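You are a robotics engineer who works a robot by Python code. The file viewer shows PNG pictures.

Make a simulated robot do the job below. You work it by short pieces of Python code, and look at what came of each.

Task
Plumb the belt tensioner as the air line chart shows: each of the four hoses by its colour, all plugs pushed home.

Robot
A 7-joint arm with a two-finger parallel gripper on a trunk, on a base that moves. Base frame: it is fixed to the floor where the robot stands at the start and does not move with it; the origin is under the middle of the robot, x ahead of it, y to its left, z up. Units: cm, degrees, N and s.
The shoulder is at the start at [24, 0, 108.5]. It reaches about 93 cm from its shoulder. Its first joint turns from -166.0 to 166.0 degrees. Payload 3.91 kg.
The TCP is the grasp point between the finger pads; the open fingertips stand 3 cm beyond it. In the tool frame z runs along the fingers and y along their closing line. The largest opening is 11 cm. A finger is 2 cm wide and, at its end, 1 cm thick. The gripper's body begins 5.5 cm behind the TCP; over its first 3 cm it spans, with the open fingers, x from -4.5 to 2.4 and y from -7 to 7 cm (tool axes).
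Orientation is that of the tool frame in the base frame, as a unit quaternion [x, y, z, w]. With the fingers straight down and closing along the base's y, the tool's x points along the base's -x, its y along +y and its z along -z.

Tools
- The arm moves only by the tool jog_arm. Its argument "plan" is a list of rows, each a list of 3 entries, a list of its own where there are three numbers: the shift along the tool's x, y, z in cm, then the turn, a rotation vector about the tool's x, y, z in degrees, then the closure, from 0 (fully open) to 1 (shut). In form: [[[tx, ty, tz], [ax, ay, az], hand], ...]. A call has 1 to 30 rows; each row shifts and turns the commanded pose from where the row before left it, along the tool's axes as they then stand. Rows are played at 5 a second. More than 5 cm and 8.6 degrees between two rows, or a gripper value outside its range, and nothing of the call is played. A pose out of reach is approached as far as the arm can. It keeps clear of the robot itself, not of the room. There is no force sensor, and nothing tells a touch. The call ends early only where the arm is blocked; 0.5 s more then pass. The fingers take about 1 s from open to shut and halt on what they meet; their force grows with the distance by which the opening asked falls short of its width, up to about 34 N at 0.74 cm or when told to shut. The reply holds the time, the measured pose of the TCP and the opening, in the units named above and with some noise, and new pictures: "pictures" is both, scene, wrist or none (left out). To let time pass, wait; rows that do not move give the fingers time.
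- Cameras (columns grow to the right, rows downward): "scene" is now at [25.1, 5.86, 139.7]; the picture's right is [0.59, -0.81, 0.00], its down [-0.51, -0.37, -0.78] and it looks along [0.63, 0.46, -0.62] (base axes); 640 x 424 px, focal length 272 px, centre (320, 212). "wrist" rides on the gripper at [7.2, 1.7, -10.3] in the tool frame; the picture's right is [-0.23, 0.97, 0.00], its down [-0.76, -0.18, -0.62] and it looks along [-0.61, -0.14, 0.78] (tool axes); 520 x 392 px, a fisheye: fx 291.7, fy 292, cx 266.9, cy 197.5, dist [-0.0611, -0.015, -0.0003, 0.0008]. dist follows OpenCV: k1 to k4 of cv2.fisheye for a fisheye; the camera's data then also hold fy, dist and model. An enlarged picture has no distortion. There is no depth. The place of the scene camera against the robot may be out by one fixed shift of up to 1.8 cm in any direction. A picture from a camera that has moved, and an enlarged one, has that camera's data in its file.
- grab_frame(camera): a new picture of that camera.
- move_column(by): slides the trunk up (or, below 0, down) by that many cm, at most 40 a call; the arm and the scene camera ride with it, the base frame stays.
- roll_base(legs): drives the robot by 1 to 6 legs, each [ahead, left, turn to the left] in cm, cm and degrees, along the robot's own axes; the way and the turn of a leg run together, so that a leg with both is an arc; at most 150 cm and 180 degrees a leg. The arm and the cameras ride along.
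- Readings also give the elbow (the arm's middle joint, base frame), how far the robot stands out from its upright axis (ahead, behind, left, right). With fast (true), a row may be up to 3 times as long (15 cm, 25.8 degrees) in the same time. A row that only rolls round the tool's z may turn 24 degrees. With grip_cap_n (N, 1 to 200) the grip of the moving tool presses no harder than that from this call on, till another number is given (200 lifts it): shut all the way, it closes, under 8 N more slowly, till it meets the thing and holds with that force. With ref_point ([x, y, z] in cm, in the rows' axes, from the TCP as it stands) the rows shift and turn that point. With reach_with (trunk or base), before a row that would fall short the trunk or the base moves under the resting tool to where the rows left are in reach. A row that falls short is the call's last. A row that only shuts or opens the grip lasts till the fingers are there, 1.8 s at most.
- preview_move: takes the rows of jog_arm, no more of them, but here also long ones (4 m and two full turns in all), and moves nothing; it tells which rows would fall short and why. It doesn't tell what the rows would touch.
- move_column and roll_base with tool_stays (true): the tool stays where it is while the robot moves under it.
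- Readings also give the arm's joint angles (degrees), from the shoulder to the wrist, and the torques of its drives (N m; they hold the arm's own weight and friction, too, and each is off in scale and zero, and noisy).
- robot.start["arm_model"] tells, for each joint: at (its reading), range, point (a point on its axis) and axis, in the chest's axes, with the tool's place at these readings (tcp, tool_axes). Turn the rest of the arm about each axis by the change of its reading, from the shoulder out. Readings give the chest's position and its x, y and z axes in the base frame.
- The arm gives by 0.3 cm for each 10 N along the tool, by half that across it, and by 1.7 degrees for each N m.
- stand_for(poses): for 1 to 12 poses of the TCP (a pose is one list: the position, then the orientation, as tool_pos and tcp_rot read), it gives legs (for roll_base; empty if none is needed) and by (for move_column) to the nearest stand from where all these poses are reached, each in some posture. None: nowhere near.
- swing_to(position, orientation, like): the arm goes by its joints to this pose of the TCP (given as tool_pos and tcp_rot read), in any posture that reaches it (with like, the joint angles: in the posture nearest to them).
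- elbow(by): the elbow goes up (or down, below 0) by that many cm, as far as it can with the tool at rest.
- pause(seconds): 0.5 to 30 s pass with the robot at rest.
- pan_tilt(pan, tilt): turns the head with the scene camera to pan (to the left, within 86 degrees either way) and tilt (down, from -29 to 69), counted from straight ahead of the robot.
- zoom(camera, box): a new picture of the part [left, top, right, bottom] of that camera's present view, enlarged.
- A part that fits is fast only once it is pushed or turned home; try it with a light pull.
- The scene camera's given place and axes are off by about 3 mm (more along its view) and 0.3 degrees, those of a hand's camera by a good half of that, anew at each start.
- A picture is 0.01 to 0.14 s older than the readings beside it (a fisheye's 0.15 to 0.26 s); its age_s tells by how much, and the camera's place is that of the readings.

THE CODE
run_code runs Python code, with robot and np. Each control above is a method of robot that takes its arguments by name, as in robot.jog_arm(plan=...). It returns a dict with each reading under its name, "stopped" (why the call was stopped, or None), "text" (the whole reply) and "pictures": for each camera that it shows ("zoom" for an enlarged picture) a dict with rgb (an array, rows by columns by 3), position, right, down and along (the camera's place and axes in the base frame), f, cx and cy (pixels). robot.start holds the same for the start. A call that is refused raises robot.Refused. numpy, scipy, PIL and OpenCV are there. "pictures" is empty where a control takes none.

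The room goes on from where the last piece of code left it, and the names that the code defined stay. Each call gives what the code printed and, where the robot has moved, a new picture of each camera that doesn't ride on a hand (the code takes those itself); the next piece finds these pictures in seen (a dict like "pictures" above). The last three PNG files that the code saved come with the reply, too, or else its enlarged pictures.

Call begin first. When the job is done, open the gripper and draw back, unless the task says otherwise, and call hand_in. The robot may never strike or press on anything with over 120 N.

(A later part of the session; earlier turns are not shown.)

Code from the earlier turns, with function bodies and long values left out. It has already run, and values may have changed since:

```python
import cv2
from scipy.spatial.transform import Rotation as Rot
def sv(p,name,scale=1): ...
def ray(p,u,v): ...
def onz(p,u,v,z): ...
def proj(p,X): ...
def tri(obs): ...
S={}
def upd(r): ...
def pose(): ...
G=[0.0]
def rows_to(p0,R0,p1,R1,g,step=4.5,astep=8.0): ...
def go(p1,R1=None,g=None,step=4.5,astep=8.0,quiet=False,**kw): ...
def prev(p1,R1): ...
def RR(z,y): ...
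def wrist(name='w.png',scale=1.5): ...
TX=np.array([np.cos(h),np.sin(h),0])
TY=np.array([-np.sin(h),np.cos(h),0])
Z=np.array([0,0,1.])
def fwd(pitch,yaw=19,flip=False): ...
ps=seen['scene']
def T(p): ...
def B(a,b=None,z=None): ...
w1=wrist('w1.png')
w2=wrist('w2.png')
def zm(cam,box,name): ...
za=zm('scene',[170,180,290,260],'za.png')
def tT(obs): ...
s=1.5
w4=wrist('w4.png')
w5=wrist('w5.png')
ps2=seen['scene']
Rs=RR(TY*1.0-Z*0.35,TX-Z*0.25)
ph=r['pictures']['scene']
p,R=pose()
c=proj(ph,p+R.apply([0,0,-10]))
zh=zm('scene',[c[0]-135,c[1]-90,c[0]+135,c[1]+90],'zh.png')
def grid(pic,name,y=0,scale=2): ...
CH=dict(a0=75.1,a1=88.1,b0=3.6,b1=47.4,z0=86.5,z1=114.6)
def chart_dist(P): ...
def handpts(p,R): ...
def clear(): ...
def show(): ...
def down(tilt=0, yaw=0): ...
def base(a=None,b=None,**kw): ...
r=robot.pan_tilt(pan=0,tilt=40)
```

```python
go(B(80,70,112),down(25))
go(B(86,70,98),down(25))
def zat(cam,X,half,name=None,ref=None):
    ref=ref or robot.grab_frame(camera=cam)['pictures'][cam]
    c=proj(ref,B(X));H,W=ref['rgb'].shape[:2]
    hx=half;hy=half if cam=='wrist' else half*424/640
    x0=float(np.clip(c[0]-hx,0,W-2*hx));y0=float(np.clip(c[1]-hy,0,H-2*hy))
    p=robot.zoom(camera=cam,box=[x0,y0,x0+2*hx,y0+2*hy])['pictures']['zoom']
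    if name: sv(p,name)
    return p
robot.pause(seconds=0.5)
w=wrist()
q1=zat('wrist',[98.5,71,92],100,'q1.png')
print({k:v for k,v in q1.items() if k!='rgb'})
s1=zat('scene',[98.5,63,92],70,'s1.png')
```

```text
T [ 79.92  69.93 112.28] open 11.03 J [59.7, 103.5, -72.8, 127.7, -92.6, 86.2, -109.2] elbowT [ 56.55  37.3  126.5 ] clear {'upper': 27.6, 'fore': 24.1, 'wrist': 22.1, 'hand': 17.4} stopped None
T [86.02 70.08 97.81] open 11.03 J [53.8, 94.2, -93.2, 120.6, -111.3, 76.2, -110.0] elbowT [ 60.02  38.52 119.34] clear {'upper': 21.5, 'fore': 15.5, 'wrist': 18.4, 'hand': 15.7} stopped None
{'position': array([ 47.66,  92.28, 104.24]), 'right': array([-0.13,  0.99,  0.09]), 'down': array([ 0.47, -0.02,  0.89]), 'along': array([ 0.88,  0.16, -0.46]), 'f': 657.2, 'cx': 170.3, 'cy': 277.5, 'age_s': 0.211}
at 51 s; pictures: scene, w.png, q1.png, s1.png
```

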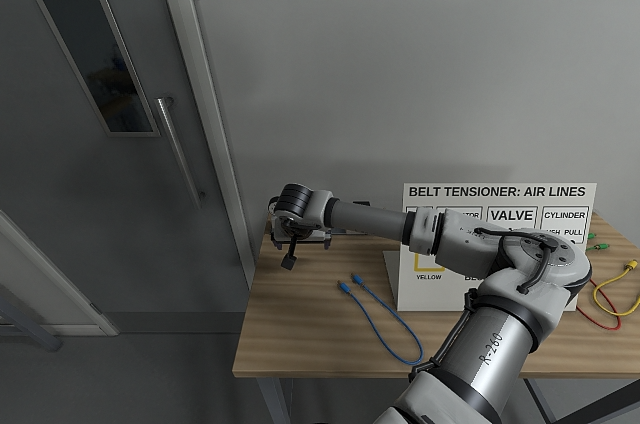

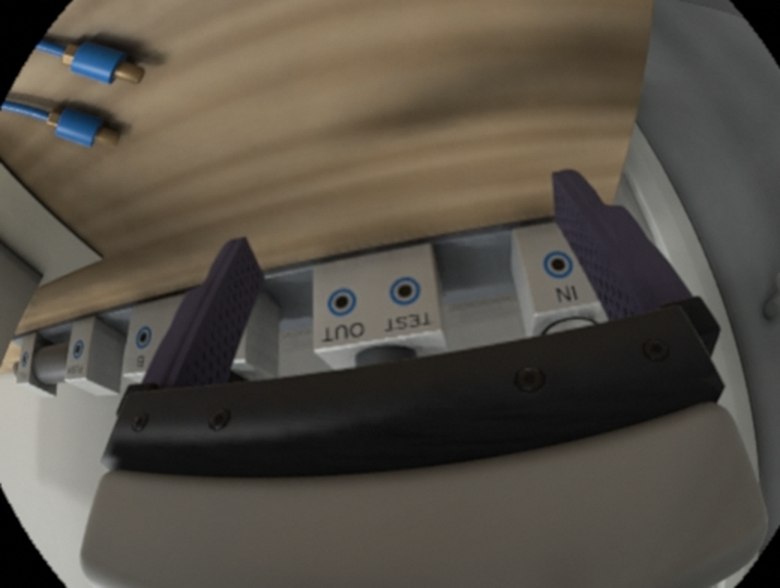

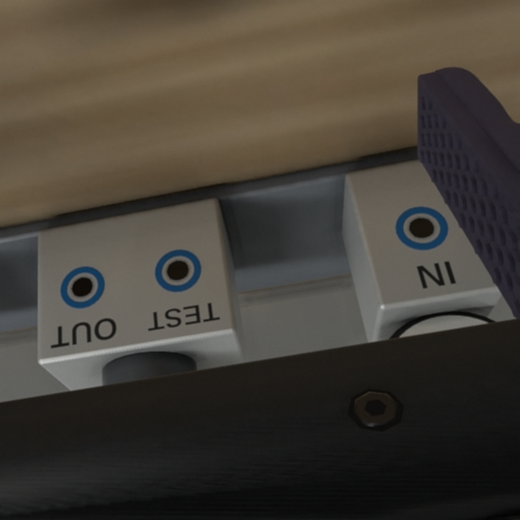

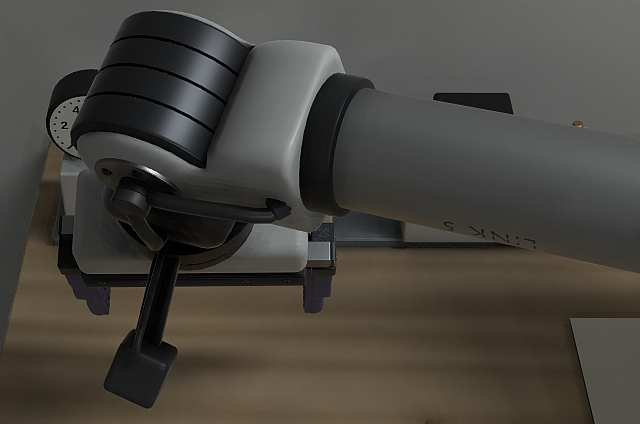

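```python
PORT=dict(IN=[98.5,77.6,92.1],TEST=[98.5,68.25,92.1],OUT=[98.5,64.3,92.1],P=[98.5,55.25,92.1],A=[98.5,51.2,92.1],B=[98.5,47.2,92.1])
def rings(p):
    im=p['rgb'].astype(float);r_,g_,b_=im[...,0],im[...,1],im[...,2]
    m=(((b_-r_)/(b_+r_+20))>0.2).astype(np.uint8)
    cs,hier=cv2.findContours(m,cv2.RETR_CCOMP,cv2.CHAIN_APPROX_NONE);out=[]
    if hier is None:return out
    for c,hh in zip(cs,hier[0]):
        if hh[3]<0 and hh[2]>=0 and len(c)>30:
            e=cv2.fitEllipse(c);A=cv2.contourArea(c)
            if abs(A/(np.pi*e[1][0]*e[1][1]/4)-1)>0.05:continue
            k=hh[2];best=None
            while k>=0:
                if best is None or len(cs[k])>len(best):best=cs[k]
                k=hier[0][k][0]
            if len(best)<15:continue
            e2=cv2.fitEllipse(best)
            if np.hypot(e[0][0]-e2[0][0],e[0][1]-e2[0][1])>0.08*e[1][1]:continue
            out.append(((e[0][0]+e2[0][0])/2,(e[0][1]+e2[0][1])/2,e[1],e2[1]))
    return out
print(rings(q1))
np.set_printoptions(precision=3,suppress=True)
for i in range(4):
    r=robot.grab_frame(camera='wrist');p=r['pictures']['wrist'];print(r.get('tool_pos'),r.get('tcp_rot'),p['position'],p['along'],p['right'])
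for i in range(3):
    r=robot.pause(seconds=0.5);print(r['tool_pos'],r['tcp_rot'])
print(p['dist'].tolist())
```

```text
[(81.96472930908203, 287.0292053222656, (38.019569396972656, 44.474056243896484), (28.605039596557617, 33.99226760864258)), (177.38674926757812, 270.416748046875, (39.62541198730469, 44.93681335449219), (30.221742630004883, 34.7117805480957)), (421.26976013183594, 227.98507690429688, (41.56438064575195, 50.900108337402344), (31.49985694885254, 38.305965423583984))]
None None [ 47.66  92.28 104.24] [ 0.876  0.155 -0.457] [-0.13   0.988  0.087]
None None [ 47.66  92.28 104.24] [ 0.876  0.155 -0.457] [-0.13   0.988  0.087]
None None [ 47.66  92.28 104.24] [ 0.876  0.155 -0.457] [-0.13   0.988  0.087]
None None [ 47.66  92.28 104.24] [ 0.876  0.155 -0.457] [-0.13   0.988  0.087]
[58.52, 94.33, 97.84] [-0.164, 0.963, 0.033, 0.212]
[58.52, 94.33, 97.84] [-0.164, 0.963, 0.033, 0.212]
[58.52, 94.33, 97.84] [-0.164, 0.963, 0.033, 0.212]
[-0.0611, -0.015, -0.0003, 0.0008]
at 53 s; pictures: scene
```

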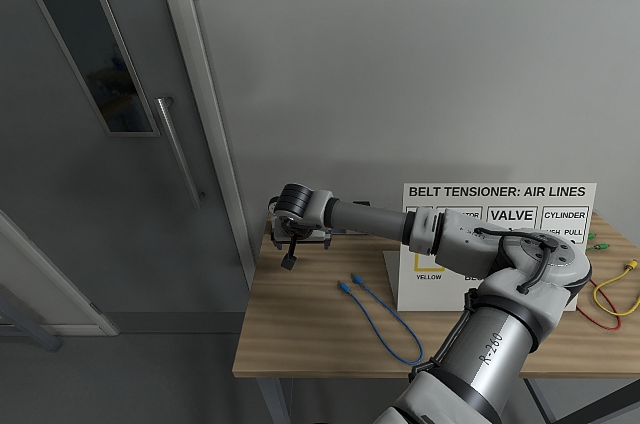

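```python
upd(robot.elbow(by=15));show()
OBS=[]
def observe(names,half=110,ctr=None,save=None):
    upd(robot.pause(seconds=0.5))
    ref=robot.grab_frame(camera='wrist')['pictures']['wrist']
    ctr=ctr if ctr is not None else np.mean([PORT[n] for n in names],0)
    q=zat('wrist',ctr,half,save,ref);p,R=pose();got=[]
    for u,v,e,e2 in rings(q):
        d={n:np.linalg.norm(proj(q,B(PORT[n]))-[u,v]) for n in PORT};n=min(d,key=d.get)
        if d[n]<max(e)*0.6:
            OBS.append(dict(n=n,u=u,v=v,cam={k:x for k,x in q.items() if k!='rgb'},p=p,R=R,e=e));got.append((n,round(float(d[n]),1)))
    print(got);return q
observe(['IN','TEST','OUT'])
for pos,tl,yw in [((88,74,96),35,-20),((88,66,96),35,15),((88,70,99),10,0),((86,70,93.5),45,0),((90,66,96),25,-25)]:
    go(B(pos),down(tl,yw));observe(['IN','TEST','OUT'],half=130)
```

```text
T [86.059 70.154 97.82 ] open 11.03 J [48.9, 118.6, -109.0, 120.7, -100.4, 52.3, -102.3] elbowT [ 59.823  43.504 133.09 ] clear {'upper': 27.8, 'fore': 18.3, 'wrist': 18.4, 'hand': 15.8} stopped None
[('OUT', 6.5), ('TEST', 7.3), ('IN', 11.5)]
T [88.192 73.925 96.17 ] open 11.03 J [38.7, 106.8, -107.1, 118.2, -118.8, 74.5, -72.1] elbowT [ 65.072  46.403 126.16 ] clear {'upper': 19.8, 'fore': 17.9, 'wrist': 24.0, 'hand': 20.0} stopped None
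[('OUT', 6.3), ('TEST', 6.3)]
T [87.866 65.82  96.02 ] open 11.03 J [61.2, 107.5, -107.0, 122.7, -117.4, 44.6, -117.3] elbowT [ 55.697  36.622 127.05 ] clear {'upper': 28.6, 'fore': 13.2, 'wrist': 12.3, 'hand': 9.7} stopped None
[('OUT', 3.9), ('TEST', 4.8)]
T [87.889 70.095 98.96 ] open 11.03 J [46.4, 109.1, -101.5, 106.7, -83.2, 68.7, -121.0] elbowT [ 61.982  42.803 128.12 ] clear {'upper': 23.4, 'fore': 14.6, 'wrist': 18.2, 'hand': 15.7} stopped None
[('OUT', 6.1), ('TEST', 6.6), ('IN', 9.7)]
T [86.127 70.014 93.45 ] open 11.03 J [53.3, 100.5, -111.0, 129.7, -144.6, 64.3, -82.9] elbowT [ 59.751  38.811 122.37 ] clear {'upper': 23.0, 'fore': 16.9, 'wrist': 18.3, 'hand': 15.6} stopped None
[('OUT', 4.6), ('TEST', 5.2)]
T [89.944 65.897 96.29 ] open 11.03 J [48.8, 103.7, -103.0, 111.6, -107.8, 72.6, -87.5] elbowT [ 61.866  41.298 124.44 ] clear {'upper': 21.9, 'fore': 13.6, 'wrist': 15.9, 'hand': 12.3} stopped None
[('IN', 7.6)]
at 63 s; pictures: scene, 098_zoom.png, 102_zoom.png, 106_zoom.png
```

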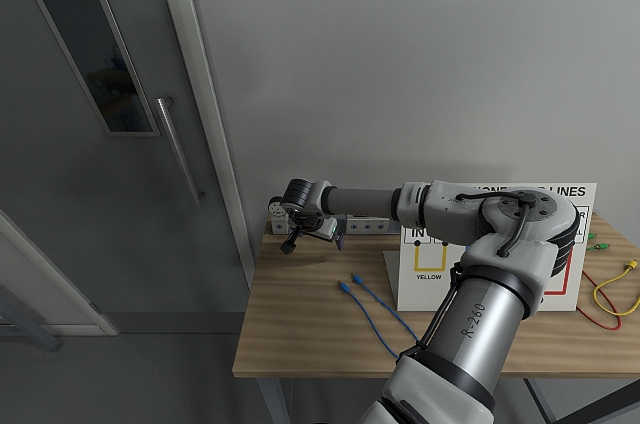

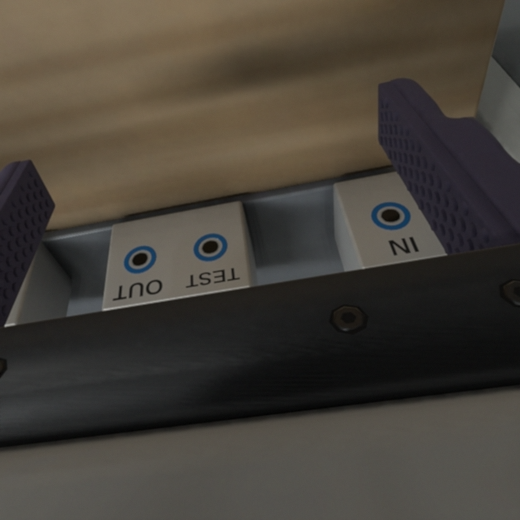

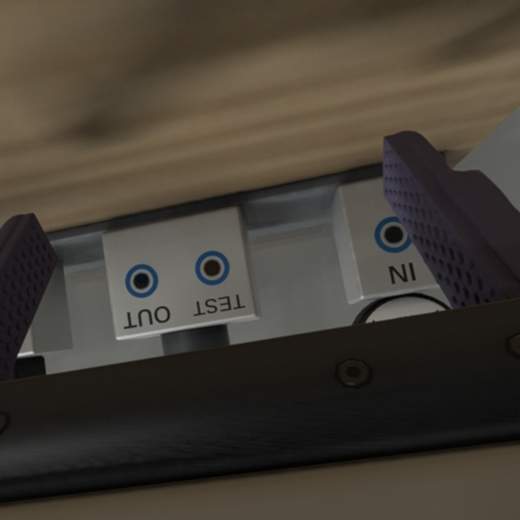

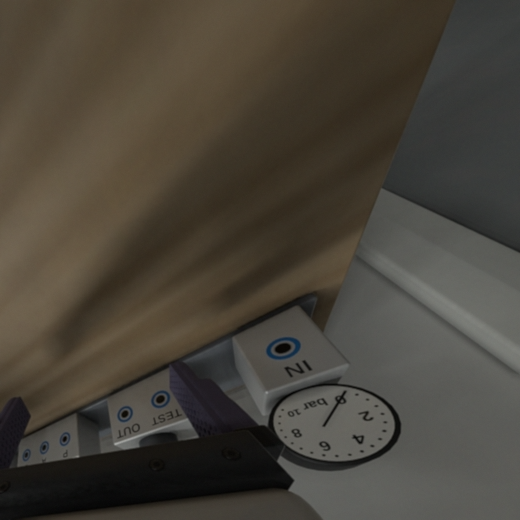

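```python
def observe(names,half=45):
    upd(robot.pause(seconds=0.5))
    ref=robot.grab_frame(camera='wrist')['pictures']['wrist'];p,R=pose();got=[]
    for n in names:
        c=proj(ref,B(PORT[n]))
        if not(20<c[0]<500 and 15<c[1]<260):continue
        q=zat('wrist',PORT[n],half,None,ref)
        for u,v,e,e2 in rings(q):
            d=np.linalg.norm(proj(q,B(PORT[n]))-[u,v])
            if d<max(e)*0.6:
                OBS.append(dict(n=n,u=u,v=v,cam={k:x for k,x in q.items() if k!='rgb'},p=p,R=R,e=e));got.append((n,round(float(d),1)))
    print(got)
ALL=['IN','TEST','OUT','P','A','B']
observe(ALL)
for pos,tl,yw in [((91,62,95),25,-15),((91,76,95),25,0),((91,66,95),25,0),((90,72,95),30,-40),((90,72,96),30,25),((84,64,100),15,-10)]:
    go(B(pos),down(tl,yw));observe(ALL)
from scipy.optimize import least_squares
def fixcam(cam,R,x):
    c=dict(cam);Q=R*Rot.from_rotvec(np.radians(x[3:6]))*R.inv()
    c['position']=cam['position']+R.apply(x[:3])
    for k in('right','down','along'):c[k]=Q.apply(cam[k])
    return c
def bundle():
    names=sorted({o['n'] for o in OBS})
    def res(x):
        out=[]
        for o in OBS:
            X=B(x[6+3*names.index(o['n']):][:3]);c=fixcam(o['cam'],o['R'],x)
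            oo,d=ray(c,o['u'],o['v']);e=(X-oo)-d*((X-oo)@d);out+=list(e/0.04)
        return np.r_[out,x[:3]/0.2,x[3:6]/0.2]
    x0=np.r_[np.zeros(6),np.concatenate([PORT[n] for n in names])]
    f=least_squares(res,x0,loss='soft_l1');sd=np.sqrt(np.diag(np.linalg.inv(f.jac.T@f.jac)))
    print('cam',f.x[:6],sd[:6],'rms',np.sqrt(np.mean(f.fun[:-6]**2))*0.04)
    for i,n in enumerate(names):print(n,f.x[6+3*i:9+3*i],sd[6+3*i:9+3*i],sum(o['n']==n for o in OBS))
    return f.x[:6],{n:f.x[6+3*i:9+3*i] for i,n in enumerate(names)}
CX,PP=bundle()
w=wrist()
```

```text
[('IN', 21.5), ('TEST', 18.6), ('OUT', 17.5), ('P', 14.3), ('A', 13.1), ('B', 11.6)]
T [91.03  62.139 94.9  ] open 11.03 J [54.5, 102.0, -103.8, 110.6, -108.9, 65.9, -101.9] elbowT [ 59.33   38.787 123.77 ] clear {'upper': 24.0, 'fore': 10.7, 'wrist': 11.7, 'hand': 9.2} stopped None
[('OUT', 26.4), ('P', 24.2), ('A', 21.4)]
T [90.878 75.888 94.99 ] open 11.03 J [39.8, 101.1, -103.3, 108.9, -108.6, 65.9, -104.4] elbowT [ 65.728  45.204 123.03 ] clear {'upper': 17.8, 'fore': 14.6, 'wrist': 24.0, 'hand': 21.6} stopped None
[('IN', 25.7), ('TEST', 19.1), ('P', 11.5), ('A', 9.0), ('B', 8.0)]
T [91.057 66.18  95.04 ] open 11.03 J [52.9, 101.5, -103.1, 111.1, -107.0, 61.2, -115.0] elbowT [ 59.943  39.401 123.2  ] clear {'upper': 23.2, 'fore': 11.6, 'wrist': 14.2, 'hand': 11.9} stopped None
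[('TEST', 31.5), ('OUT', 27.7), ('B', 11.9)]
T [90.076 71.838 94.89 ] open 11.03 J [36.0, 101.4, -104.8, 107.8, -111.6, 84.0, -64.9] elbowT [ 66.467  47.35  123.42 ] clear {'upper': 17.3, 'fore': 15.4, 'wrist': 23.3, 'hand': 18.7} stopped None
[('IN', 24.6), ('TEST', 21.2), ('OUT', 20.5), ('P', 16.4)]
T [90.037 72.063 96.03 ] open 11.03 J [52.0, 103.1, -103.7, 114.4, -105.7, 49.4, -133.9] elbowT [ 60.124  40.079 124.29 ] clear {'upper': 23.5, 'fore': 13.5, 'wrist': 16.9, 'hand': 15.7} stopped None
[('IN', 31.9), ('TEST', 20.4), ('P', 7.3)]
T [ 83.933  63.98  100.   ] open 11.03 J [59.6, 107.9, -96.5, 118.4, -91.1, 70.5, -109.6] elbowT [ 56.284  37.435 127.56 ] clear {'upper': 28.3, 'fore': 15.0, 'wrist': 13.0, 'hand': 9.2} stopped None
[('TEST', 19.3), ('OUT', 18.5), ('P', 17.6), ('A', 16.7), ('B', 14.4)]
cam [ 0.028 -0.015  0.133 -0.045 -0.111 -0.055] [0.08  0.069 0.122 0.113 0.114 0.109] rms 0.032036778005438846
A [98.078 51.518 91.939] [0.108 0.12  0.154] 4
B [98.098 47.58  91.941] [0.118 0.149 0.16 ] 4
IN [98.053 77.865 91.968] [0.083 0.063 0.13 ] 7
OUT [98.121 64.449 91.902] [0.065 0.066 0.126] 10
P [98.095 55.501 91.949] [0.077 0.084 0.138] 6
TEST [98.067 68.442 91.945] [0.061 0.063 0.127] 11
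at 75 s; pictures: scene, w.png
```

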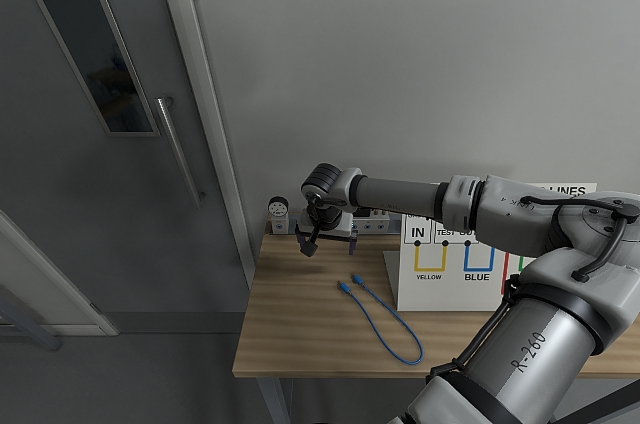

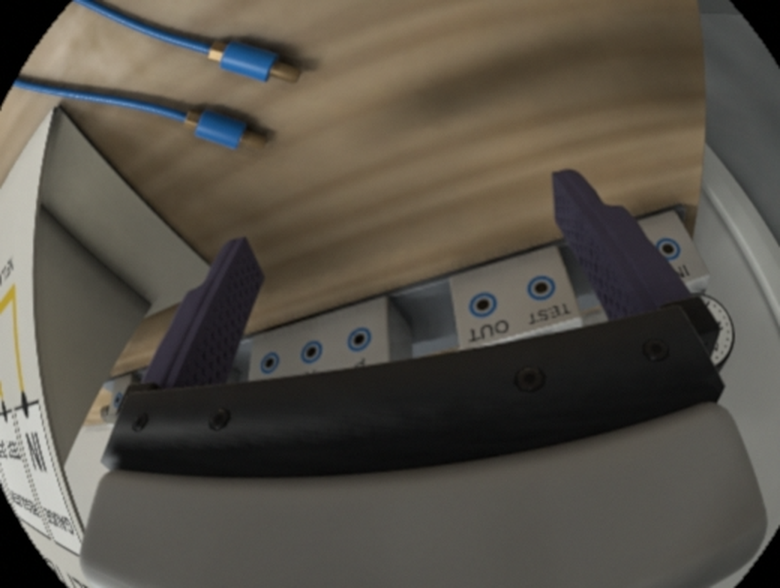

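```python
PORT.update({k:list(v) for k,v in PP.items()})
def wz(X,half=45,name=None):
    q=zat('wrist',X,half,name);p,R=pose();return fixcam(q,R,CX)
b1=wz([81,58,87.3],70,'b1.png')
bk=wz([86,46,95],110,'bk.png')
go(B(78,58,95),down(10,20))
upd(robot.pause(seconds=0.5))
b2=wz([81,58,87.3],70,'b2.png')
```

```text
T [77.986 58.074 94.87 ] open 11.03 J [73.6, 103.0, -100.3, 124.8, -90.2, 65.3, -148.8] elbowT [ 49.292  32.915 124.43 ] clear {'upper': 33.3, 'fore': 11.1, 'wrist': 7.5, 'hand': 4.2} stopped None
at 77 s; pictures: scene, b1.png, bk.png, b2.png
```

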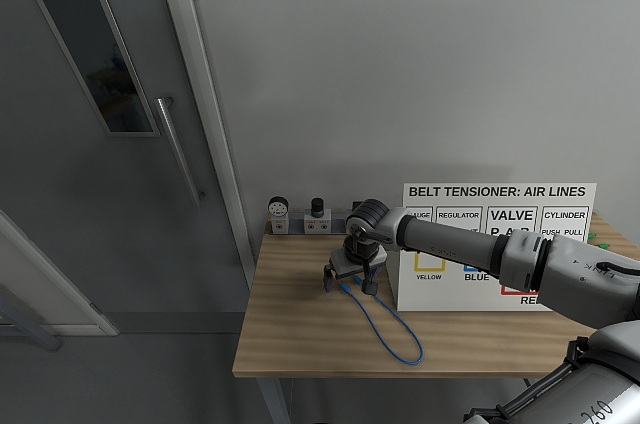

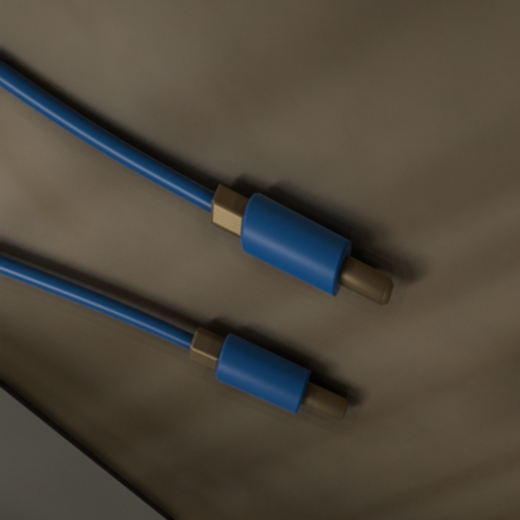

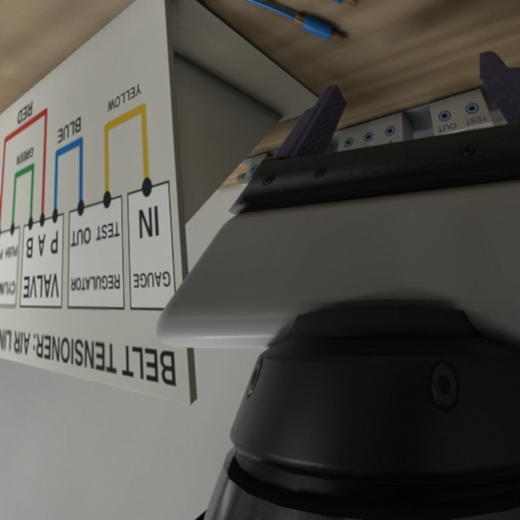

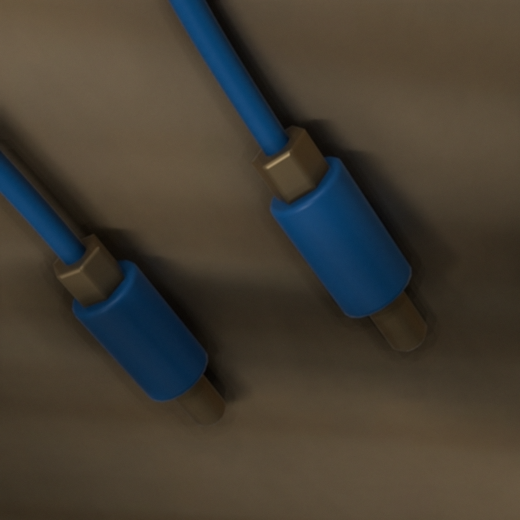

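```python
def cmask(rgb,col):
    hsv=cv2.cvtColor(cv2.GaussianBlur(rgb,(3,3),0),cv2.COLOR_RGB2HSV).astype(int);H,Sa,V=hsv[...,0],hsv[...,1],hsv[...,2]
    if col=='blue':m=(H>95)&(H<115)&(Sa>120)
    if col=='green':m=(H>55)&(H<90)&(Sa>100)
    if col=='red':m=((H<6)|(H>170))&(Sa>130)
    if col=='yellow':m=(H>20)&(H<33)&(Sa>170)
    return (m&(V>15)).astype(np.uint8)
DIRS=np.array([[np.cos(t),np.sin(t)] for t in np.linspace(0,2*np.pi,32,endpoint=False)])
def projn(p,X):
    X=X-p['position'];c=np.c_[X@p['right'],X@p['down'],X@p['along']]
    return np.c_[p['cx']+p['f']*c[:,0]/c[:,2],p['cy']+p['f']*c[:,1]/c[:,2]]
def axis(yaw,pit):
    y,t=np.radians(yaw),np.radians(pit);return B(np.cos(y)*np.cos(t),np.sin(y)*np.cos(t),np.sin(t))
def cylpts(c,d,r,s0,s1,bev=0.0):
    e1=np.cross(Z,d);e1/=np.linalg.norm(e1);e2=np.cross(d,e1);t=np.linspace(0,2*np.pi,40,endpoint=False)[:,None]
    ring=np.cos(t)*e1+np.sin(t)*e2
    return np.r_[c+d*s0+(r-bev)*ring,c+d*(s0+bev)+r*ring,c+d*(s1-bev)+r*ring,c+d*s1+(r-bev)*ring]
def bodysup(p,col,X,rad=0.8):
    m=cmask(p['rgb'],col);dist=np.linalg.norm(B(X)-p['position']);px=p['f']*rad/dist
    k=int(px*0.9)|1;mo=cv2.morphologyEx(m,cv2.MORPH_OPEN,cv2.getStructuringElement(cv2.MORPH_ELLIPSE,(k,k)))
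    n,lab,st,ce=cv2.connectedComponentsWithStats(mo);u=proj(p,B(X))
    i=1+np.argmin(np.linalg.norm(ce[1:]-u,axis=1))
    mm=cv2.dilate((lab==i).astype(np.uint8),cv2.getStructuringElement(cv2.MORPH_ELLIPSE,(k//2|1,k//2|1)))&m
    ys,xs=np.nonzero(mm);return (np.c_[xs,ys]@DIRS.T).max(0)+0.5,dist/p['f']
PL=dict(r=0.8,L=2.6)
def fitplug(pics,col,X,yaw,free=False,zfix=None,name=None):
    sups=[bodysup(p,col,X) for p in pics]
    def res(x):
        r_,L_=(x[5],x[6]) if free else (PL['r'],PL['L'])
        P=cylpts(B(x[:3]),axis(x[3],x[4]),r_,-L_/2,L_/2,0.08)
        out=[((projn(p,P)@DIRS.T).max(0)-s)*k/0.03 for p,(s,k) in zip(pics,sups)]
        out.append([x[4]/5,(x[5]-0.8)/1,(x[6]-2.6)/1])
        if zfix is not None: out.append([(x[2]-zfix)/0.02])
        return np.concatenate(out)
    f=least_squares(res,np.r_[X,yaw,0,0.8,2.6],loss='soft_l1')
    print(col,'fit',f.x,'rms',np.sqrt(np.mean(f.fun**2))*0.03)
    if name:
        im=pics[-1]['rgb'].copy();x=f.x;r_,L_=(x[5],x[6]) if free else (PL['r'],PL['L'])
        hl=cv2.convexHull(projn(pics[-1],cylpts(B(x[:3]),axis(x[3],x[4]),r_,-L_/2,L_/2,0.08)).astype(np.int32));cv2.polylines(im,[hl],True,(255,255,255),1);sv(im,name)
    return f.x
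X1=tT([(b1,295,244),(b2,341,237)]);X2=tT([(b1,263,373),(b2,141,330)]);print(X1,X2)
f1=fitplug([b1,b2],'blue',X1[0],35,True,name='f1.png');f2=fitplug([b1,b2],'blue',X2[0],35,True,name='f2.png')
for f,(u,v) in((f1,(390,291)),(f2,(347,409))):
    c=B(f[:3]);d=axis(f[3],f[4]);ss=np.linspace(-4,4,801);U=projn(b1,c+ss[:,None]*d)
    print('tip',ss[np.argmin(np.linalg.norm(U-[u,v],axis=1))])
c=B(f1[:3]);d=axis(f1[3],f1[4]);U=projn(b1,c+ss[:,None]*d);print('nut rear',ss[np.argmin(np.linalg.norm(U-[215,205],axis=1))])
```

```text
(array([78.703, 59.161, 88.736]), array([0.04, 0.04])) (array([81.271, 55.598, 88.579]), array([0.04, 0.04]))
blue fit [78.712 59.22  88.834 40.758  4.822  0.727  2.436] rms 0.09508167360040279
blue fit [ 81.238  55.703  88.789  28.55  -10.93    0.737   2.456] rms 0.053996927067088196
tip 2.6000000000000005
tip 2.76
nut rear -2.08
at 77 s; pictures: f1.png, f2.png
```

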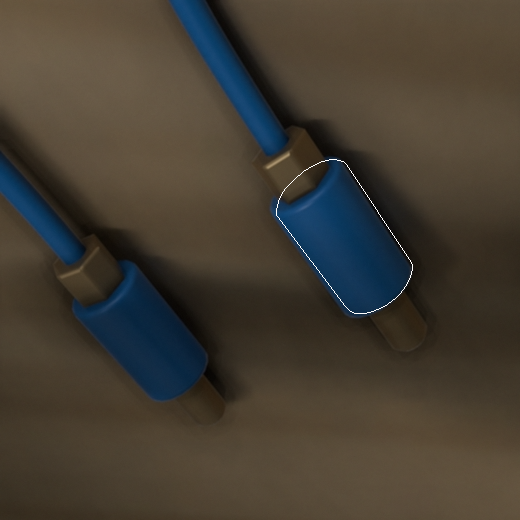

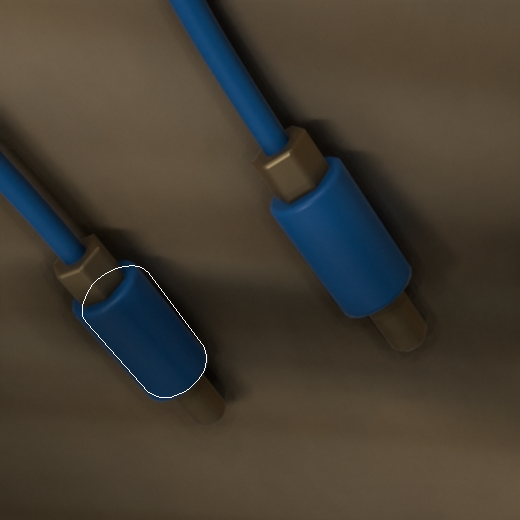

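```python
def mview(p,col):
    m=cmask(p['rgb'],col);im=np.clip(p['rgb']*1.8,0,255).astype(np.uint8)
    cs,_=cv2.findContours(m,cv2.RETR_LIST,cv2.CHAIN_APPROX_NONE);cv2.drawContours(im,cs,-1,(255,255,0),1);return im
ims=[]
for p in(b1,b2):
    im=mview(p,'blue')
    for x in(f1,f2):
        hl=cv2.convexHull(projn(p,cylpts(B(x[:3]),axis(x[3],x[4]),x[5],-x[6]/2,x[6]/2,0.08)).astype(np.int32));cv2.polylines(im,[hl],True,(255,255,255),1)
    ims.append(im)
sv(np.hstack(ims),'m.png',1.3)
```

```text
at 77 s; pictures: m.png
```

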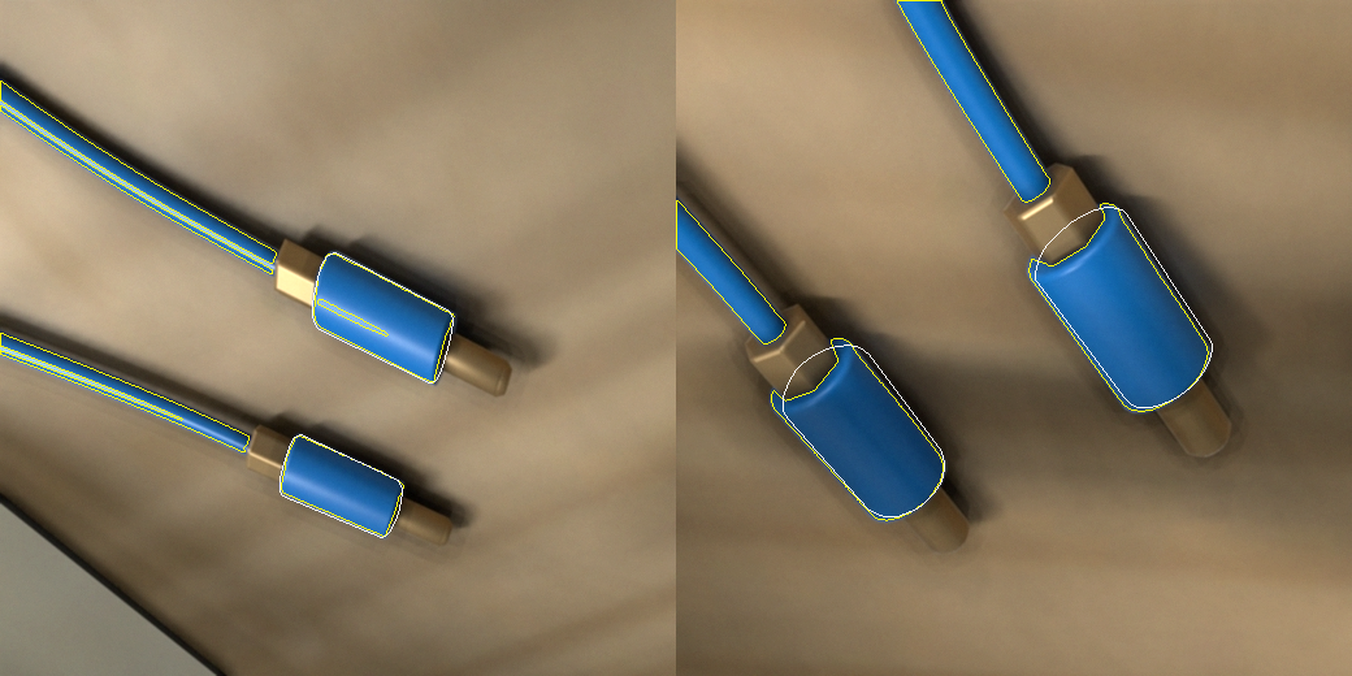

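```python
def bodysup(p,col,X,rad=0.75):
    m=cmask(p['rgb'],col);dist=np.linalg.norm(B(X)-p['position']);px=p['f']*rad/dist
    cs,_=cv2.findContours(m,cv2.RETR_EXTERNAL,cv2.CHAIN_APPROX_NONE);m=np.zeros_like(m);cv2.drawContours(m,cs,-1,1,-1)
    m=cv2.morphologyEx(m,cv2.MORPH_CLOSE,np.ones((3,3),np.uint8))
    k=int(px*0.9)|1;mo=cv2.morphologyEx(m,cv2.MORPH_OPEN,cv2.getStructuringElement(cv2.MORPH_ELLIPSE,(k,k)))
    n,lab,st,ce=cv2.connectedComponentsWithStats(mo);u=proj(p,B(X))
    i=1+np.argmin(np.linalg.norm(ce[1:]-u,axis=1))
    n2,l2=cv2.connectedComponents(m);j=l2[int(ce[i][1]),int(ce[i][0])]
    mm=cv2.dilate((lab==i).astype(np.uint8),cv2.getStructuringElement(cv2.MORPH_ELLIPSE,(k,k)))&(l2==j)
    ys,xs=np.nonzero(mm);return (np.c_[xs,ys]@DIRS.T).max(0)+0.5,dist/p['f']
def fitplug(pics,col,X,yaw,free=False,zfix=None,name=None,pw=5):
    sups=[bodysup(p,col,X) for p in pics];x0=np.r_[X,yaw,0,0.75,2.5]
    for it in range(2):
        Ws=[]
        for p in pics:
            c=B(x0[:3]);d=axis(x0[3],x0[4]);uu=proj(p,c-d*.1)-proj(p,c);uu/=np.linalg.norm(uu)
            vw=c-p['position'];cv_=d@vw/np.linalg.norm(vw)
            Ws.append(np.where((DIRS@uu>0.6)&(cv_>0.15),0.0,1.0))
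        def res(x):
            r_,L_=(x[5],x[6]) if free else (PL['r'],PL['L'])
            P=cylpts(B(x[:3]),axis(x[3],x[4]),r_,-L_/2,L_/2,0.05)
            out=[((projn(p,P)@DIRS.T).max(0)-s)*k/0.03*W for p,(s,k),W in zip(pics,sups,Ws)]
            out.append([x[4]/pw,(x[5]-0.8)/1,(x[6]-2.6)/1])
            if zfix is not None: out.append([(x[2]-zfix)/0.02])
            return np.concatenate(out)
        f=least_squares(res,x0,loss='soft_l1');x0=f.x
    print(col,'fit',f.x[:7 if free else 5],'rms',round(np.sqrt(np.mean(f.fun**2))*0.03,3))
    if name:
        im=np.clip(pics[-1]['rgb']*1.5,0,255).astype(np.uint8);x=f.x;r_,L_=(x[5],x[6]) if free else (PL['r'],PL['L'])
        for rr,s0,s1 in((r_,-L_/2,L_/2),(0.4,L_/2,L_/2+1.45)):
            hl=cv2.convexHull(projn(pics[-1],cylpts(B(x[:3]),axis(x[3],x[4]),rr,s0,s1,0.05)).round().astype(np.int32));cv2.polylines(im,[hl],True,(255,255,255),1)
        sv(im,name)
    return f.x
f1=fitplug([b2,b1],'blue',X1[0],35,True,name='f1.png');f2=fitplug([b1,b2],'blue',X2[0],35,True,name='f2.png')
# head camera offset
sp=zat('scene',[98.1,65,92],60,'sp.png');rg=rings(sp);print(rg)
```

```text
blue fit [78.731 59.182 88.746 40.449  3.643  0.728  2.486] rms 0.035
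blue fit [81.307 55.609 88.589 36.283  1.698  0.722  2.507] rms 0.029
[(334.4313201904297, 202.6479949951172, (23.4602108001709, 32.13971710205078), (18.049713134765625, 24.72667694091797)), (263.4903564453125, 202.50892639160156, (23.501182556152344, 31.974050521850586), (18.130849838256836, 24.694337844848633)), (95.14043045043945, 202.21514892578125, (23.288434982299805, 32.40632247924805), (18.013172149658203, 24.720447540283203))]
at 77 s; pictures: f1.png, f2.png, sp.png
```

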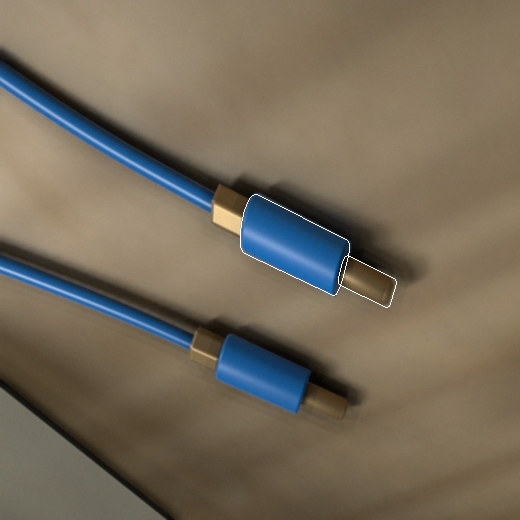

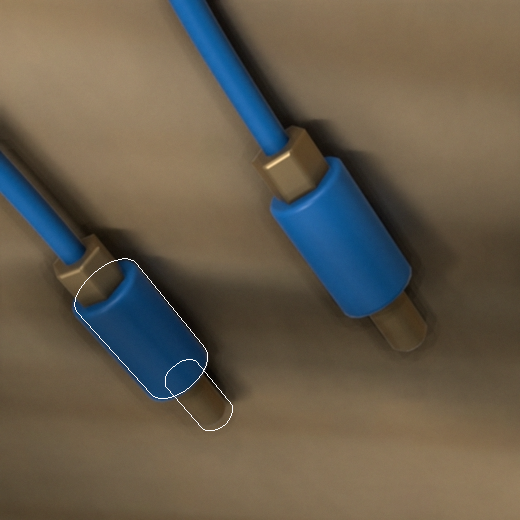

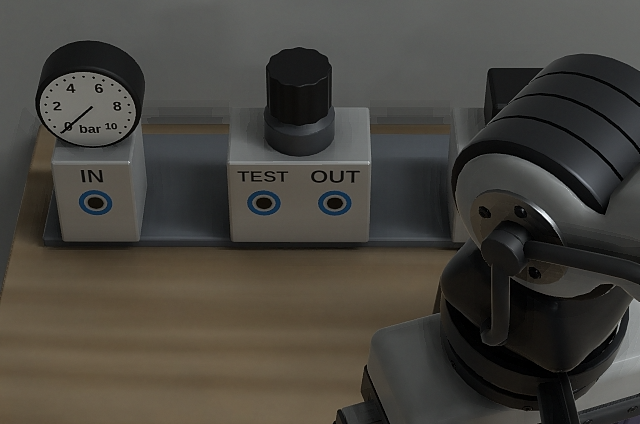

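```python
PL=dict(r=0.73,L=2.5);ZT=87.93
so=[]
for pic in (za,sp):
    for u,v,e,e2 in rings(pic):
        d={n:np.linalg.norm(proj(pic,B(PORT[n]))-[u,v]) for n in PORT};n=min(d,key=d.get);so.append((pic,u,v,n));print(n,proj(pic,B(PORT[n]))-[u,v])
pts=[(pic,u,v,B(PORT[n])) for pic,u,v,n in so]
def res(x):
    out=[]
    for pic,u,v,X in pts:
        o,d=ray(pic,u,v);o=o+x;out+=list(((X-o)-d*((X-o)@d))/0.15)
    return np.r_[out,x/1.5]
SO=least_squares(res,np.zeros(3)).x;print('scene offset T',T(SO))
def sc(p):
    c=dict(p);c['position']=p['position']+SO;return c
for pic,L in((ps,[(276,297),(436,297)]),(ps2,[(168,369),(369,369)])):
    print([T(onz(sc(pic),u,v,ZT+0.2)) for u,v in L])
print('TL',tT([(sc(ps),275,183),(w2,624/s,140/s),(w1,586/s,69/s),(sc(ps2),162,227)]))
print('TR',tT([(sc(ps),439,182),(w4,523/s,283/s),(w5,195/s,189/s),(sc(ps2),370,226)]))
print('foot rear',T(onz(w2,550/s,245/s,ZT+.2)),T(onz(w5,312/s,191/s,ZT+.2)),'front right',T(onz(w5,341/s,346/s,ZT+.2)))
def ona(p,u,v,a):
    o,d=ray(p,u,v);return T(o+d*(a-o@TX)/(d@TX))
spc=sc(sp)
print('block top',ona(spc,300,163,98.1),'knob top',tT([(spc,299,66),(sc(za),298,130),(w2,348/s,157/s)]),'gauge ctr',tT([(spc,88,107),(sc(za),110,166),(w2,251/s,205/s)]),'gauge top',tT([(spc,89,71),(sc(za),109,131)]))
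print('solenoid front top left',tT([(sc(za),469,149),(w2,457/s,154/s),(w1,467/s,100/s)]))
```

```text
P [-6.733  8.039]
OUT [-6.491  8.696]
TEST [-7.209  8.813]
IN [-7.193  8.988]
OUT [-4.73  10.378]
TEST [-4.814 10.633]
IN [-4.208 10.858]
scene offset T [-0.693  0.256 -0.147]
[array([73.084, 47.553, 88.13 ]), array([72.982,  4.866, 88.13 ])]
[array([72.743, 47.773, 88.13 ]), array([72.747,  5.191, 88.13 ])]
TL (array([ 87.836,  47.297, 114.58 ]), array([0.05, 0.24, 0.22, 0.13]))
TR (array([ 87.744,   5.317, 114.73 ]), array([0.12, 0.24, 0.16, 0.22]))
foot rear [92.369 47.222 88.13 ] [91.797  5.402 88.13 ] front right [72.846  5.377 88.13 ]
block top [98.1   66.363 94.915] knob top (array([101.214,  66.471,  99.278]), array([0.06, 0.17, 0.13])) gauge ctr (array([99.867, 78.108, 97.489]), array([0.09, 0.12, 0.08])) gauge top (array([100.115,  77.755,  99.815]), array([0.03, 0.03]))
solenoid front top left (array([99.303, 55.868, 98.946]), array([0.14, 0.15, 0.05]))
at 77 s; pictures: none, as the robot has not moved
```

```python
CH.update(a0=72.9,a1=87.8,b0=5.3,b1=47.4,z0=88.1,z1=114.6)
def clear(p=None,R=None):
    if p is None:p,R=pose()
    e=T(S['elbow']);wv=T(p+R.apply([0,0,-20.5]));f=T(p+R.apply([0,0,-10]))
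    sh=T(np.array(S['chest position'])+10*np.array(S['chest axes'][0]))
    t=np.linspace(0,1,30)[:,None]
    return dict(upper=round(chart_dist(sh+(e-sh)*t).min()-6,1),fore=round(chart_dist(e+(wv-e)*t).min()-4.5,1),wrist=round(chart_dist(f+(wv-f)*t).min()-4.5,1),hand=round(chart_dist(handpts(p,R)).min(),1))
def mv(pT,R1=None,g=None,step=4.0,astep=7.0,fine=False,minc=2.0,quiet=False,**kw):
    p,R=pose();R1=R if R1 is None else R1;p1=B(pT);rv=(R.inv()*R1).as_rotvec()
    for t in np.linspace(0,1,15)[1:]:
        c=clear(p+(p1-p)*t,R*Rot.from_rotvec(rv*t))
        if min(c.values())<minc: raise Exception(f'too near the chart at {t:.2f}: {c}')
    r=go(p1,R1,g,step,astep,quiet=True,**kw)
    if r['stopped']: show();raise Exception('stopped')
    if fine:
        for i in range(3):
            upd(robot.pause(seconds=0.5));p,R=pose()
            if np.linalg.norm(p-p1)<0.05 and np.degrees((R.inv()*R1).magnitude())<0.3:break
            go(p1,R1,quiet=True)
    if not quiet:show()
def grip(width=None,g=None,**kw):
    G[0]=g if g is not None else 1-width/11.0
    upd(robot.jog_arm(plan=[[[0,0,0],[0,0,0],float(G[0])]],**kw));upd(robot.pause(seconds=0.5));print('opening',S['opening'])
mv([77,62,104],down(12,20))
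base(18,88)
upd(robot.elbow(by=15))
grip(2.8)
def grasp_pose(f,tilt,back=0.3,gap=0.1):
    R=down(tilt,f[3]);t=np.radians(tilt);d=axis(f[3],0)
    e=(f[2]-(ZT+gap)-1.0*np.sin(t))/np.cos(t)
    c=B(f[:3])-back*d
    return T(c+R.apply([0,0,e-3.0])),R,e
gp,gR,e=grasp_pose([78.72,59.18,88.68,40],12);print(gp,e)
mv(gp+[0,0,12],gR)
mv(gp+[0,0,3],gR,fine=True)
w=wrist()
b3=wz(f1[:3],70,'b3.png')
```

```text
T [ 76.936  61.968 103.97 ] open 11.03 J [73.6, 109.5, -87.4, 128.0, -79.8, 70.3, -144.9] elbowT [ 49.002  34.009 129.2  ] clear {'upper': 35.0, 'fore': 17.4, 'wrist': 13.0, 'hand': 9.4} stopped None
base [18.598 87.492  0.   ] 19.0
T [ 82.832  84.158 103.89 ] open 11.03 J [73.6, 109.4, -87.4, 128.0, -79.9, 70.3, -144.9] elbowT [ 55.01   56.033 129.17 ] clear {'upper': 30.8, 'fore': 28.1, 'wrist': 32.0, 'hand': 29.1} stopped None
opening 2.83
[78.084 58.647 91.172] 0.4519648249922527
T [ 80.311  71.922 103.48 ] open 2.83 J [88.2, 85.3, -76.5, 125.0, -87.4, 92.2, -172.4] elbowT [ 46.539  51.98  114.81 ] clear {'upper': 30.4, 'fore': 21.8, 'wrist': 20.1, 'hand': 17.0} stopped None
T [ 80.199  71.844 103.42 ] open 2.83 J [87.5, 82.0, -74.8, 125.0, -89.3, 95.4, -172.5] elbowT [ 47.23   51.869 113.03 ] clear {'upper': 28.9, 'fore': 21.7, 'wrist': 20.1, 'hand': 16.9} stopped None
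at 87 s; pictures: scene, w.png, b3.png
```

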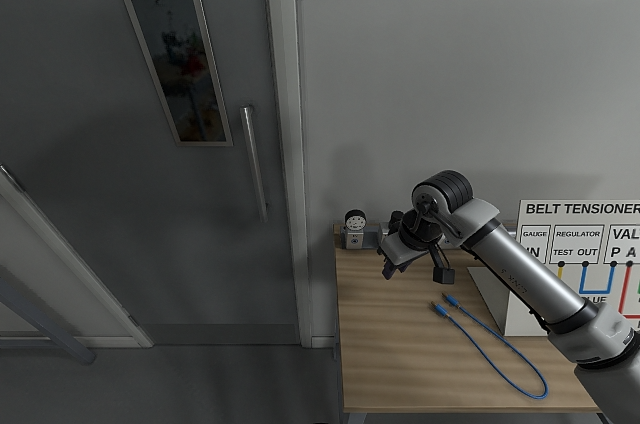

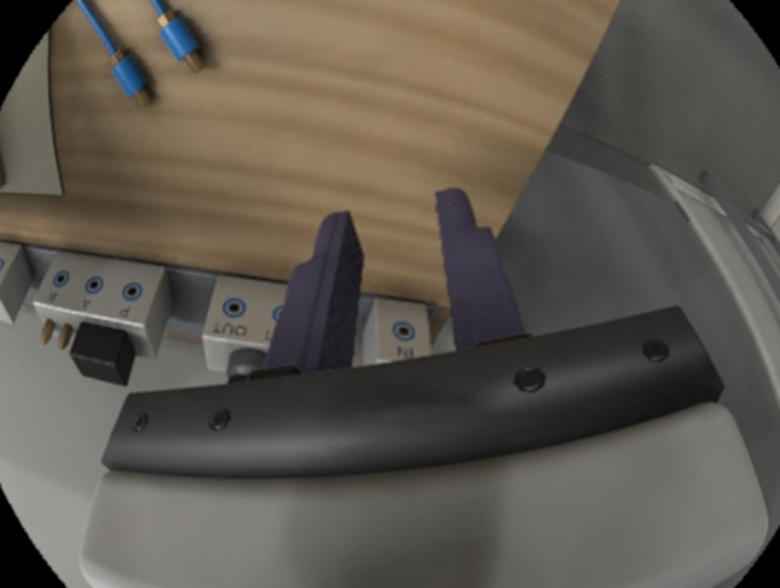

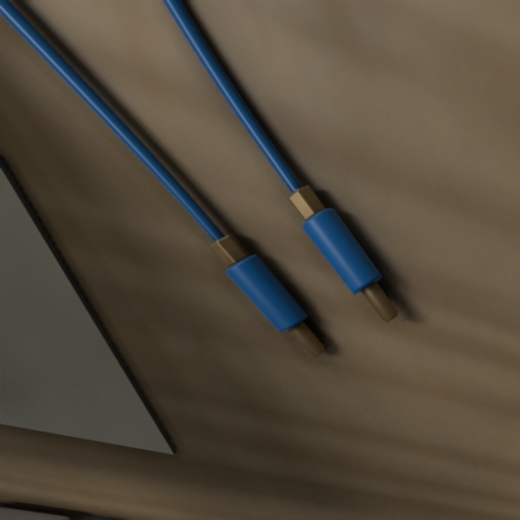

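```python
AM=robot.start['arm_model'];AQ=np.array(AM['at']);AP=np.array(AM['point']);AX=np.array(AM['axis']);AX/=np.linalg.norm(AX,axis=1)[:,None];RG=np.array(AM['range'])
AR=np.array(AM['tool_axes']).T
def rodr(a,t):
    K=np.array([[0,-a[2],a[1]],[a[2],0,-a[0]],[-a[1],a[0],0]]);return np.eye(3)+np.sin(t)*K+(1-np.cos(t))*K@K
def chest(a=None,b=None,z=None,hd=19):
    if a is None:return np.array(S['chest position']),np.array(S['chest axes']).T
    Rm=Rot.from_euler('z',hd,degrees=True).as_matrix();return B(a,b,z or 116.5)+Rm@[14.3,0,0],Rm
def fk(q,ch=None):
    c,Rm=ch or chest();t=c.copy();Rm=Rm.copy();pts=[];ax=[]
    for i in range(7):
        pts.append(Rm@AP[i]+t);ax.append(Rm@AX[i])
        Ri=rodr(AX[i],np.radians(q[i]-AQ[i]));t=t+Rm@(AP[i]-Ri@AP[i]);Rm=Rm@Ri
    return Rm@np.array(AM['tcp'])+t,Rm@AR,np.array(pts),np.array(ax)
def ik(pT,R,q0,ch=None,it=60):
    q=np.array(q0,float);p1=B(pT);R1=R.as_matrix()
    for k in range(it):
        p,Rm,pts,ax=fk(q,ch);e=np.r_[p1-p,30*Rot.from_matrix(R1@Rm.T).as_rotvec()]
        if np.linalg.norm(e)<0.02:return q
        J=np.r_[np.cross(ax,p-pts).T,30*ax.T];dq=np.degrees(J.T@np.linalg.solve(J@J.T+np.eye(6)*4,e))
        dq*=min(1,25/np.abs(dq).max());q=np.clip(q+dq,RG[:,0],RG[:,1])
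    return None
def qclear(q,ch=None):
    p,Rm,pts,ax=fk(q,ch);R=Rot.from_matrix(Rm);t=np.linspace(0,1,30)[:,None];sh,e,wv=T(pts[1]),T(pts[3]),T(pts[5]);f=T(p+R.apply([0,0,-10]))
    return min(chart_dist(sh+(e-sh)*t).min()-6,chart_dist(e+(wv-e)*t).min()-4.5,chart_dist(f+(wv-f)*t).min()-4.5,chart_dist(handpts(p,R)).min()),e
rng=np.random.default_rng(0)
def postures(pT,R,ch=None,n=40):
    out=[]
    for i in range(n):
        q=ik(pT,R,rng.uniform(RG[:,0],RG[:,1])*0.85,ch)
        if q is not None:
            c,e=qclear(q,ch);out.append((q,c,e,np.min(np.minimum(q-RG[:,0],RG[:,1]-q))))
    return out
print(T(fk(S['joint angles'])[0]),T(S['tool_pos']),T(fk(S['joint angles'])[2][3]),T(S['chest position']))
np.set_printoptions(precision=2,suppress=True,linewidth=160)
for nm,pp,R_ in(('grasp',gp,gR),('P',[96,55.5,94.4],down(12))):
    print(nm)
    for q,c,e,m in sorted(postures(pp,R_),key=lambda o:o[2][1]):print(q.round(),round(c,1),e.round(),round(m))
```

```text
[ 80.324  71.873 103.529] [ 80.199  71.844 103.42 ] [ 47.016  52.133 112.95 ] [ 32.132  87.76  117.04 ]
grasp
[-80. -66.  98. 112.  76. -95. -31.] 3.1 [ 40.  55. 103.] 0
[ -80.  -66.   98.  112. -104.   95.  149.] 3.1 [ 40.  55. 103.] 0
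[100.  63. -80. 112.  74. -98. -32.] 3.1 [ 40.  55. 101.] 17
[  88.  120. -124.  112.  -59.   41.  140.] 3.1 [ 46.  56. 133.] 4
[ -85.  -49.  112.  112.   63. -112.  -37.] 3.1 [43. 59. 95.] 3
[ -87.  -46.  116.  112.   60. -115.  -39.] 3.1 [44. 61. 93.] 0
[ -87.  -46.  116.  112.   60. -115.  -39.] 3.1 [44. 61. 93.] 0
[ -87.  -46.  116.  112.   60. -115.  -39.] 3.1 [44. 61. 93.] 0
[  93.   46.  -64.  112.   60. -115.  -39.] 3.1 [44. 61. 93.] 0
[ -87.  -46.  116.  112. -120.  115.  140.] 3.1 [44. 61. 93.] 0
[  4. 124. 130. 112.  74.  54.  40.] 3.1 [ 73.  83. 135.] 0
[ -2. 117. 121. 112.  81.  63.  38.] 3.1 [ 75.  86. 132.] 7
[ -10.   98.  104.  112.  -84.  -84. -142.] 3.1 [ 78.  91. 121.] 26
[-12.  65.  81. 112. 120. 115.  48.] 3.1 [ 75.  91. 102.] 0
[ -12.   91.   99.  112.  -80.  -91. -141.] 3.1 [ 78.  92. 117.] 24
[-12.  88.  97. 112. 102.  94.  39.] 3.1 [ 78.  92. 115.] 21
P
[ 73.  94. -98.  81.  93. -71.   8.] 3.5 [ 56.  54. 119.] 30
[  73.   96. -101.   81.   96.  -68.    8.] 3.5 [ 56.  54. 120.] 28
[  69.  107. -115.   81.  111.  -57.    5.] 3.8 [ 58.  56. 126.] 17
[  67.  110. -120.   81.  117.  -54.    3.] 3.9 [ 58.  57. 128.] 14
[-111.  -66.  116.   81.   60.  -98.    1.] 3.9 [ 57.  58. 104.] 0
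[-111.  -66.  116.   81.   60.  -98.    1.] 3.9 [ 57.  58. 104.] 0
[-113.  -63.  121.   81.   56. -101.   -0.] 4.0 [ 58.  59. 102.] 3
[  66.   62.  -56.   81.   54. -102.   -1.] 4.1 [ 58.  59. 102.] 13
[  61.   56.  -46.   81.   45. -107.   -6.] 4.3 [60. 62. 99.] 8
[  54.  123. -147.   81.  -32.   40.  167.] 4.4 [ 62.  63. 134.] 0
[  54.  123. -147.   81.  148.  -41.  -13.] 4.4 [ 62.  63. 134.] 0
[  54.   52.  -34.   81. -145.  112.  169.] 4.4 [61. 64. 97.] 3
[  51.   50.  -29.   81. -149.  113.  166.] 4.5 [62. 66. 97.] 2
[  47.   49.  -22.   81.   25. -115.  -18.] 4.5 [63. 67. 96.] 0
[  9.  54.  39.  81. 154. 115. 129.] 4.5 [72. 81. 98.] 0
[  1.  60.  54.  81. 141. 110. 121.] 4.5 [ 74.  84. 101.] 5
[  -3.   67.   65.   81.  -50. -104.  -65.] 4.5 [ 76.  86. 104.] 11
[ -4.  68.  67.  81. 128. 103. 114.] 4.5 [ 76.  87. 105.] 12
[  -5.   71.   70.   81.  -55. -101.  -67.] 4.5 [ 77.  87. 106.] 14
[ -7.  96. 101.  81.  94.  77. 104.] 4.5 [ 78.  89. 120.] 28
[ -7.  94.  98.  81.  97.  79. 105.] 4.5 [ 78.  89. 119.] 30
at 87 s; pictures: none, as the robot has not moved
```

```python
def mv(pT,R1=None,g=None,step=4.0,astep=7.0,fine=False,minc=2.0,quiet=False,tol=1.0,**kw):
    p,R=pose();R1=R if R1 is None else R1;p1=B(pT);rv=(R.inv()*R1).as_rotvec()
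    for t in np.linspace(0,1,15)[1:]:
        c=clear(p+(p1-p)*t,R*Rot.from_rotvec(rv*t))
        if min(c.values())<minc: raise Exception(f'too near the chart at {t:.2f}: {c}')
    rows=rows_to(p,R,p1,R1,G[0],step,astep)
    if len(rows)>1 and len(rows)<=30:
        tx=robot.preview_move(plan=rows)['text']
        if 'every row' not in tx: raise Exception(tx)
    r=go(p1,R1,g,step,astep,quiet=True,**kw)
    if r['stopped'] or np.linalg.norm(pose()[0]-p1)>tol: show();print(r['text'][:600]);raise Exception('stopped or short')
    if fine:
        for i in range(3):
            upd(robot.pause(seconds=0.5));p,R=pose()
            if np.linalg.norm(p-p1)<0.05 and np.degrees((R.inv()*R1).magnitude())<0.3:break
            go(p1,R1,quiet=True)
    if not quiet:show()
mv([80,82,118],down(25,0))
upd(robot.elbow(by=10));show()
q=np.array(S['joint angles']);qf=q.copy();qf[4]+=180;qf[5]*=-1;qf[6]+=180
for t in np.linspace(0,1,9):
    qq=q+(qf-q)*t;print(qq.round(),T(fk(qq)[0]),round(qclear(qq)[0],1))
```

```text
T [ 80.46  81.97 117.94] open 2.83 J [76.7, 97.0, -56.7, 131.6, -83.5, 96.0, -123.1] elbowT [ 52.98  53.93 123.23] clear {'upper': 29.2, 'fore': 30.3, 'wrist': 34.0, 'hand': 29.9} stopped None
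T [ 80.46  81.94 117.94] open 2.83 J [85.3, 111.1, -62.2, 131.6, -76.1, 79.7, -126.0] elbowT [ 48.1   55.16 131.67] clear {'upper': 37.7, 'fore': 35.6, 'wrist': 34.0, 'hand': 29.9} stopped None
[  85.  111.  -62.  132.  -76.   80. -126.] [ 80.37  82.02 118.02] 30.0
[  85.  111.  -62.  132.  -54.   60. -104.] [ 78.17  91.84 119.82] 35.5
[ 85. 111. -62. 132. -31.  40. -81.] [ 77.29  98.65 126.04] 35.7
[ 85. 111. -62. 132.  -9.  20. -58.] [ 79.34 100.74 133.51] 35.7
[ 85. 111. -62. 132.  14.   0. -36.] [ 83.93  98.3  138.33] 35.7
[ 85. 111. -62. 132.  36. -20. -14.] [ 88.79  93.14 137.95] 35.7
[ 85. 111. -62. 132.  59. -40.   9.] [ 90.89  87.71 132.43] 32.7
[ 85. 111. -62. 132.  81. -60.  32.] [ 88.09  83.86 124.48] 32.0
[ 85. 111. -62. 132. 104. -80.  54.] [ 80.38  82.02 118.01] 30.0
at 90 s; pictures: scene
```

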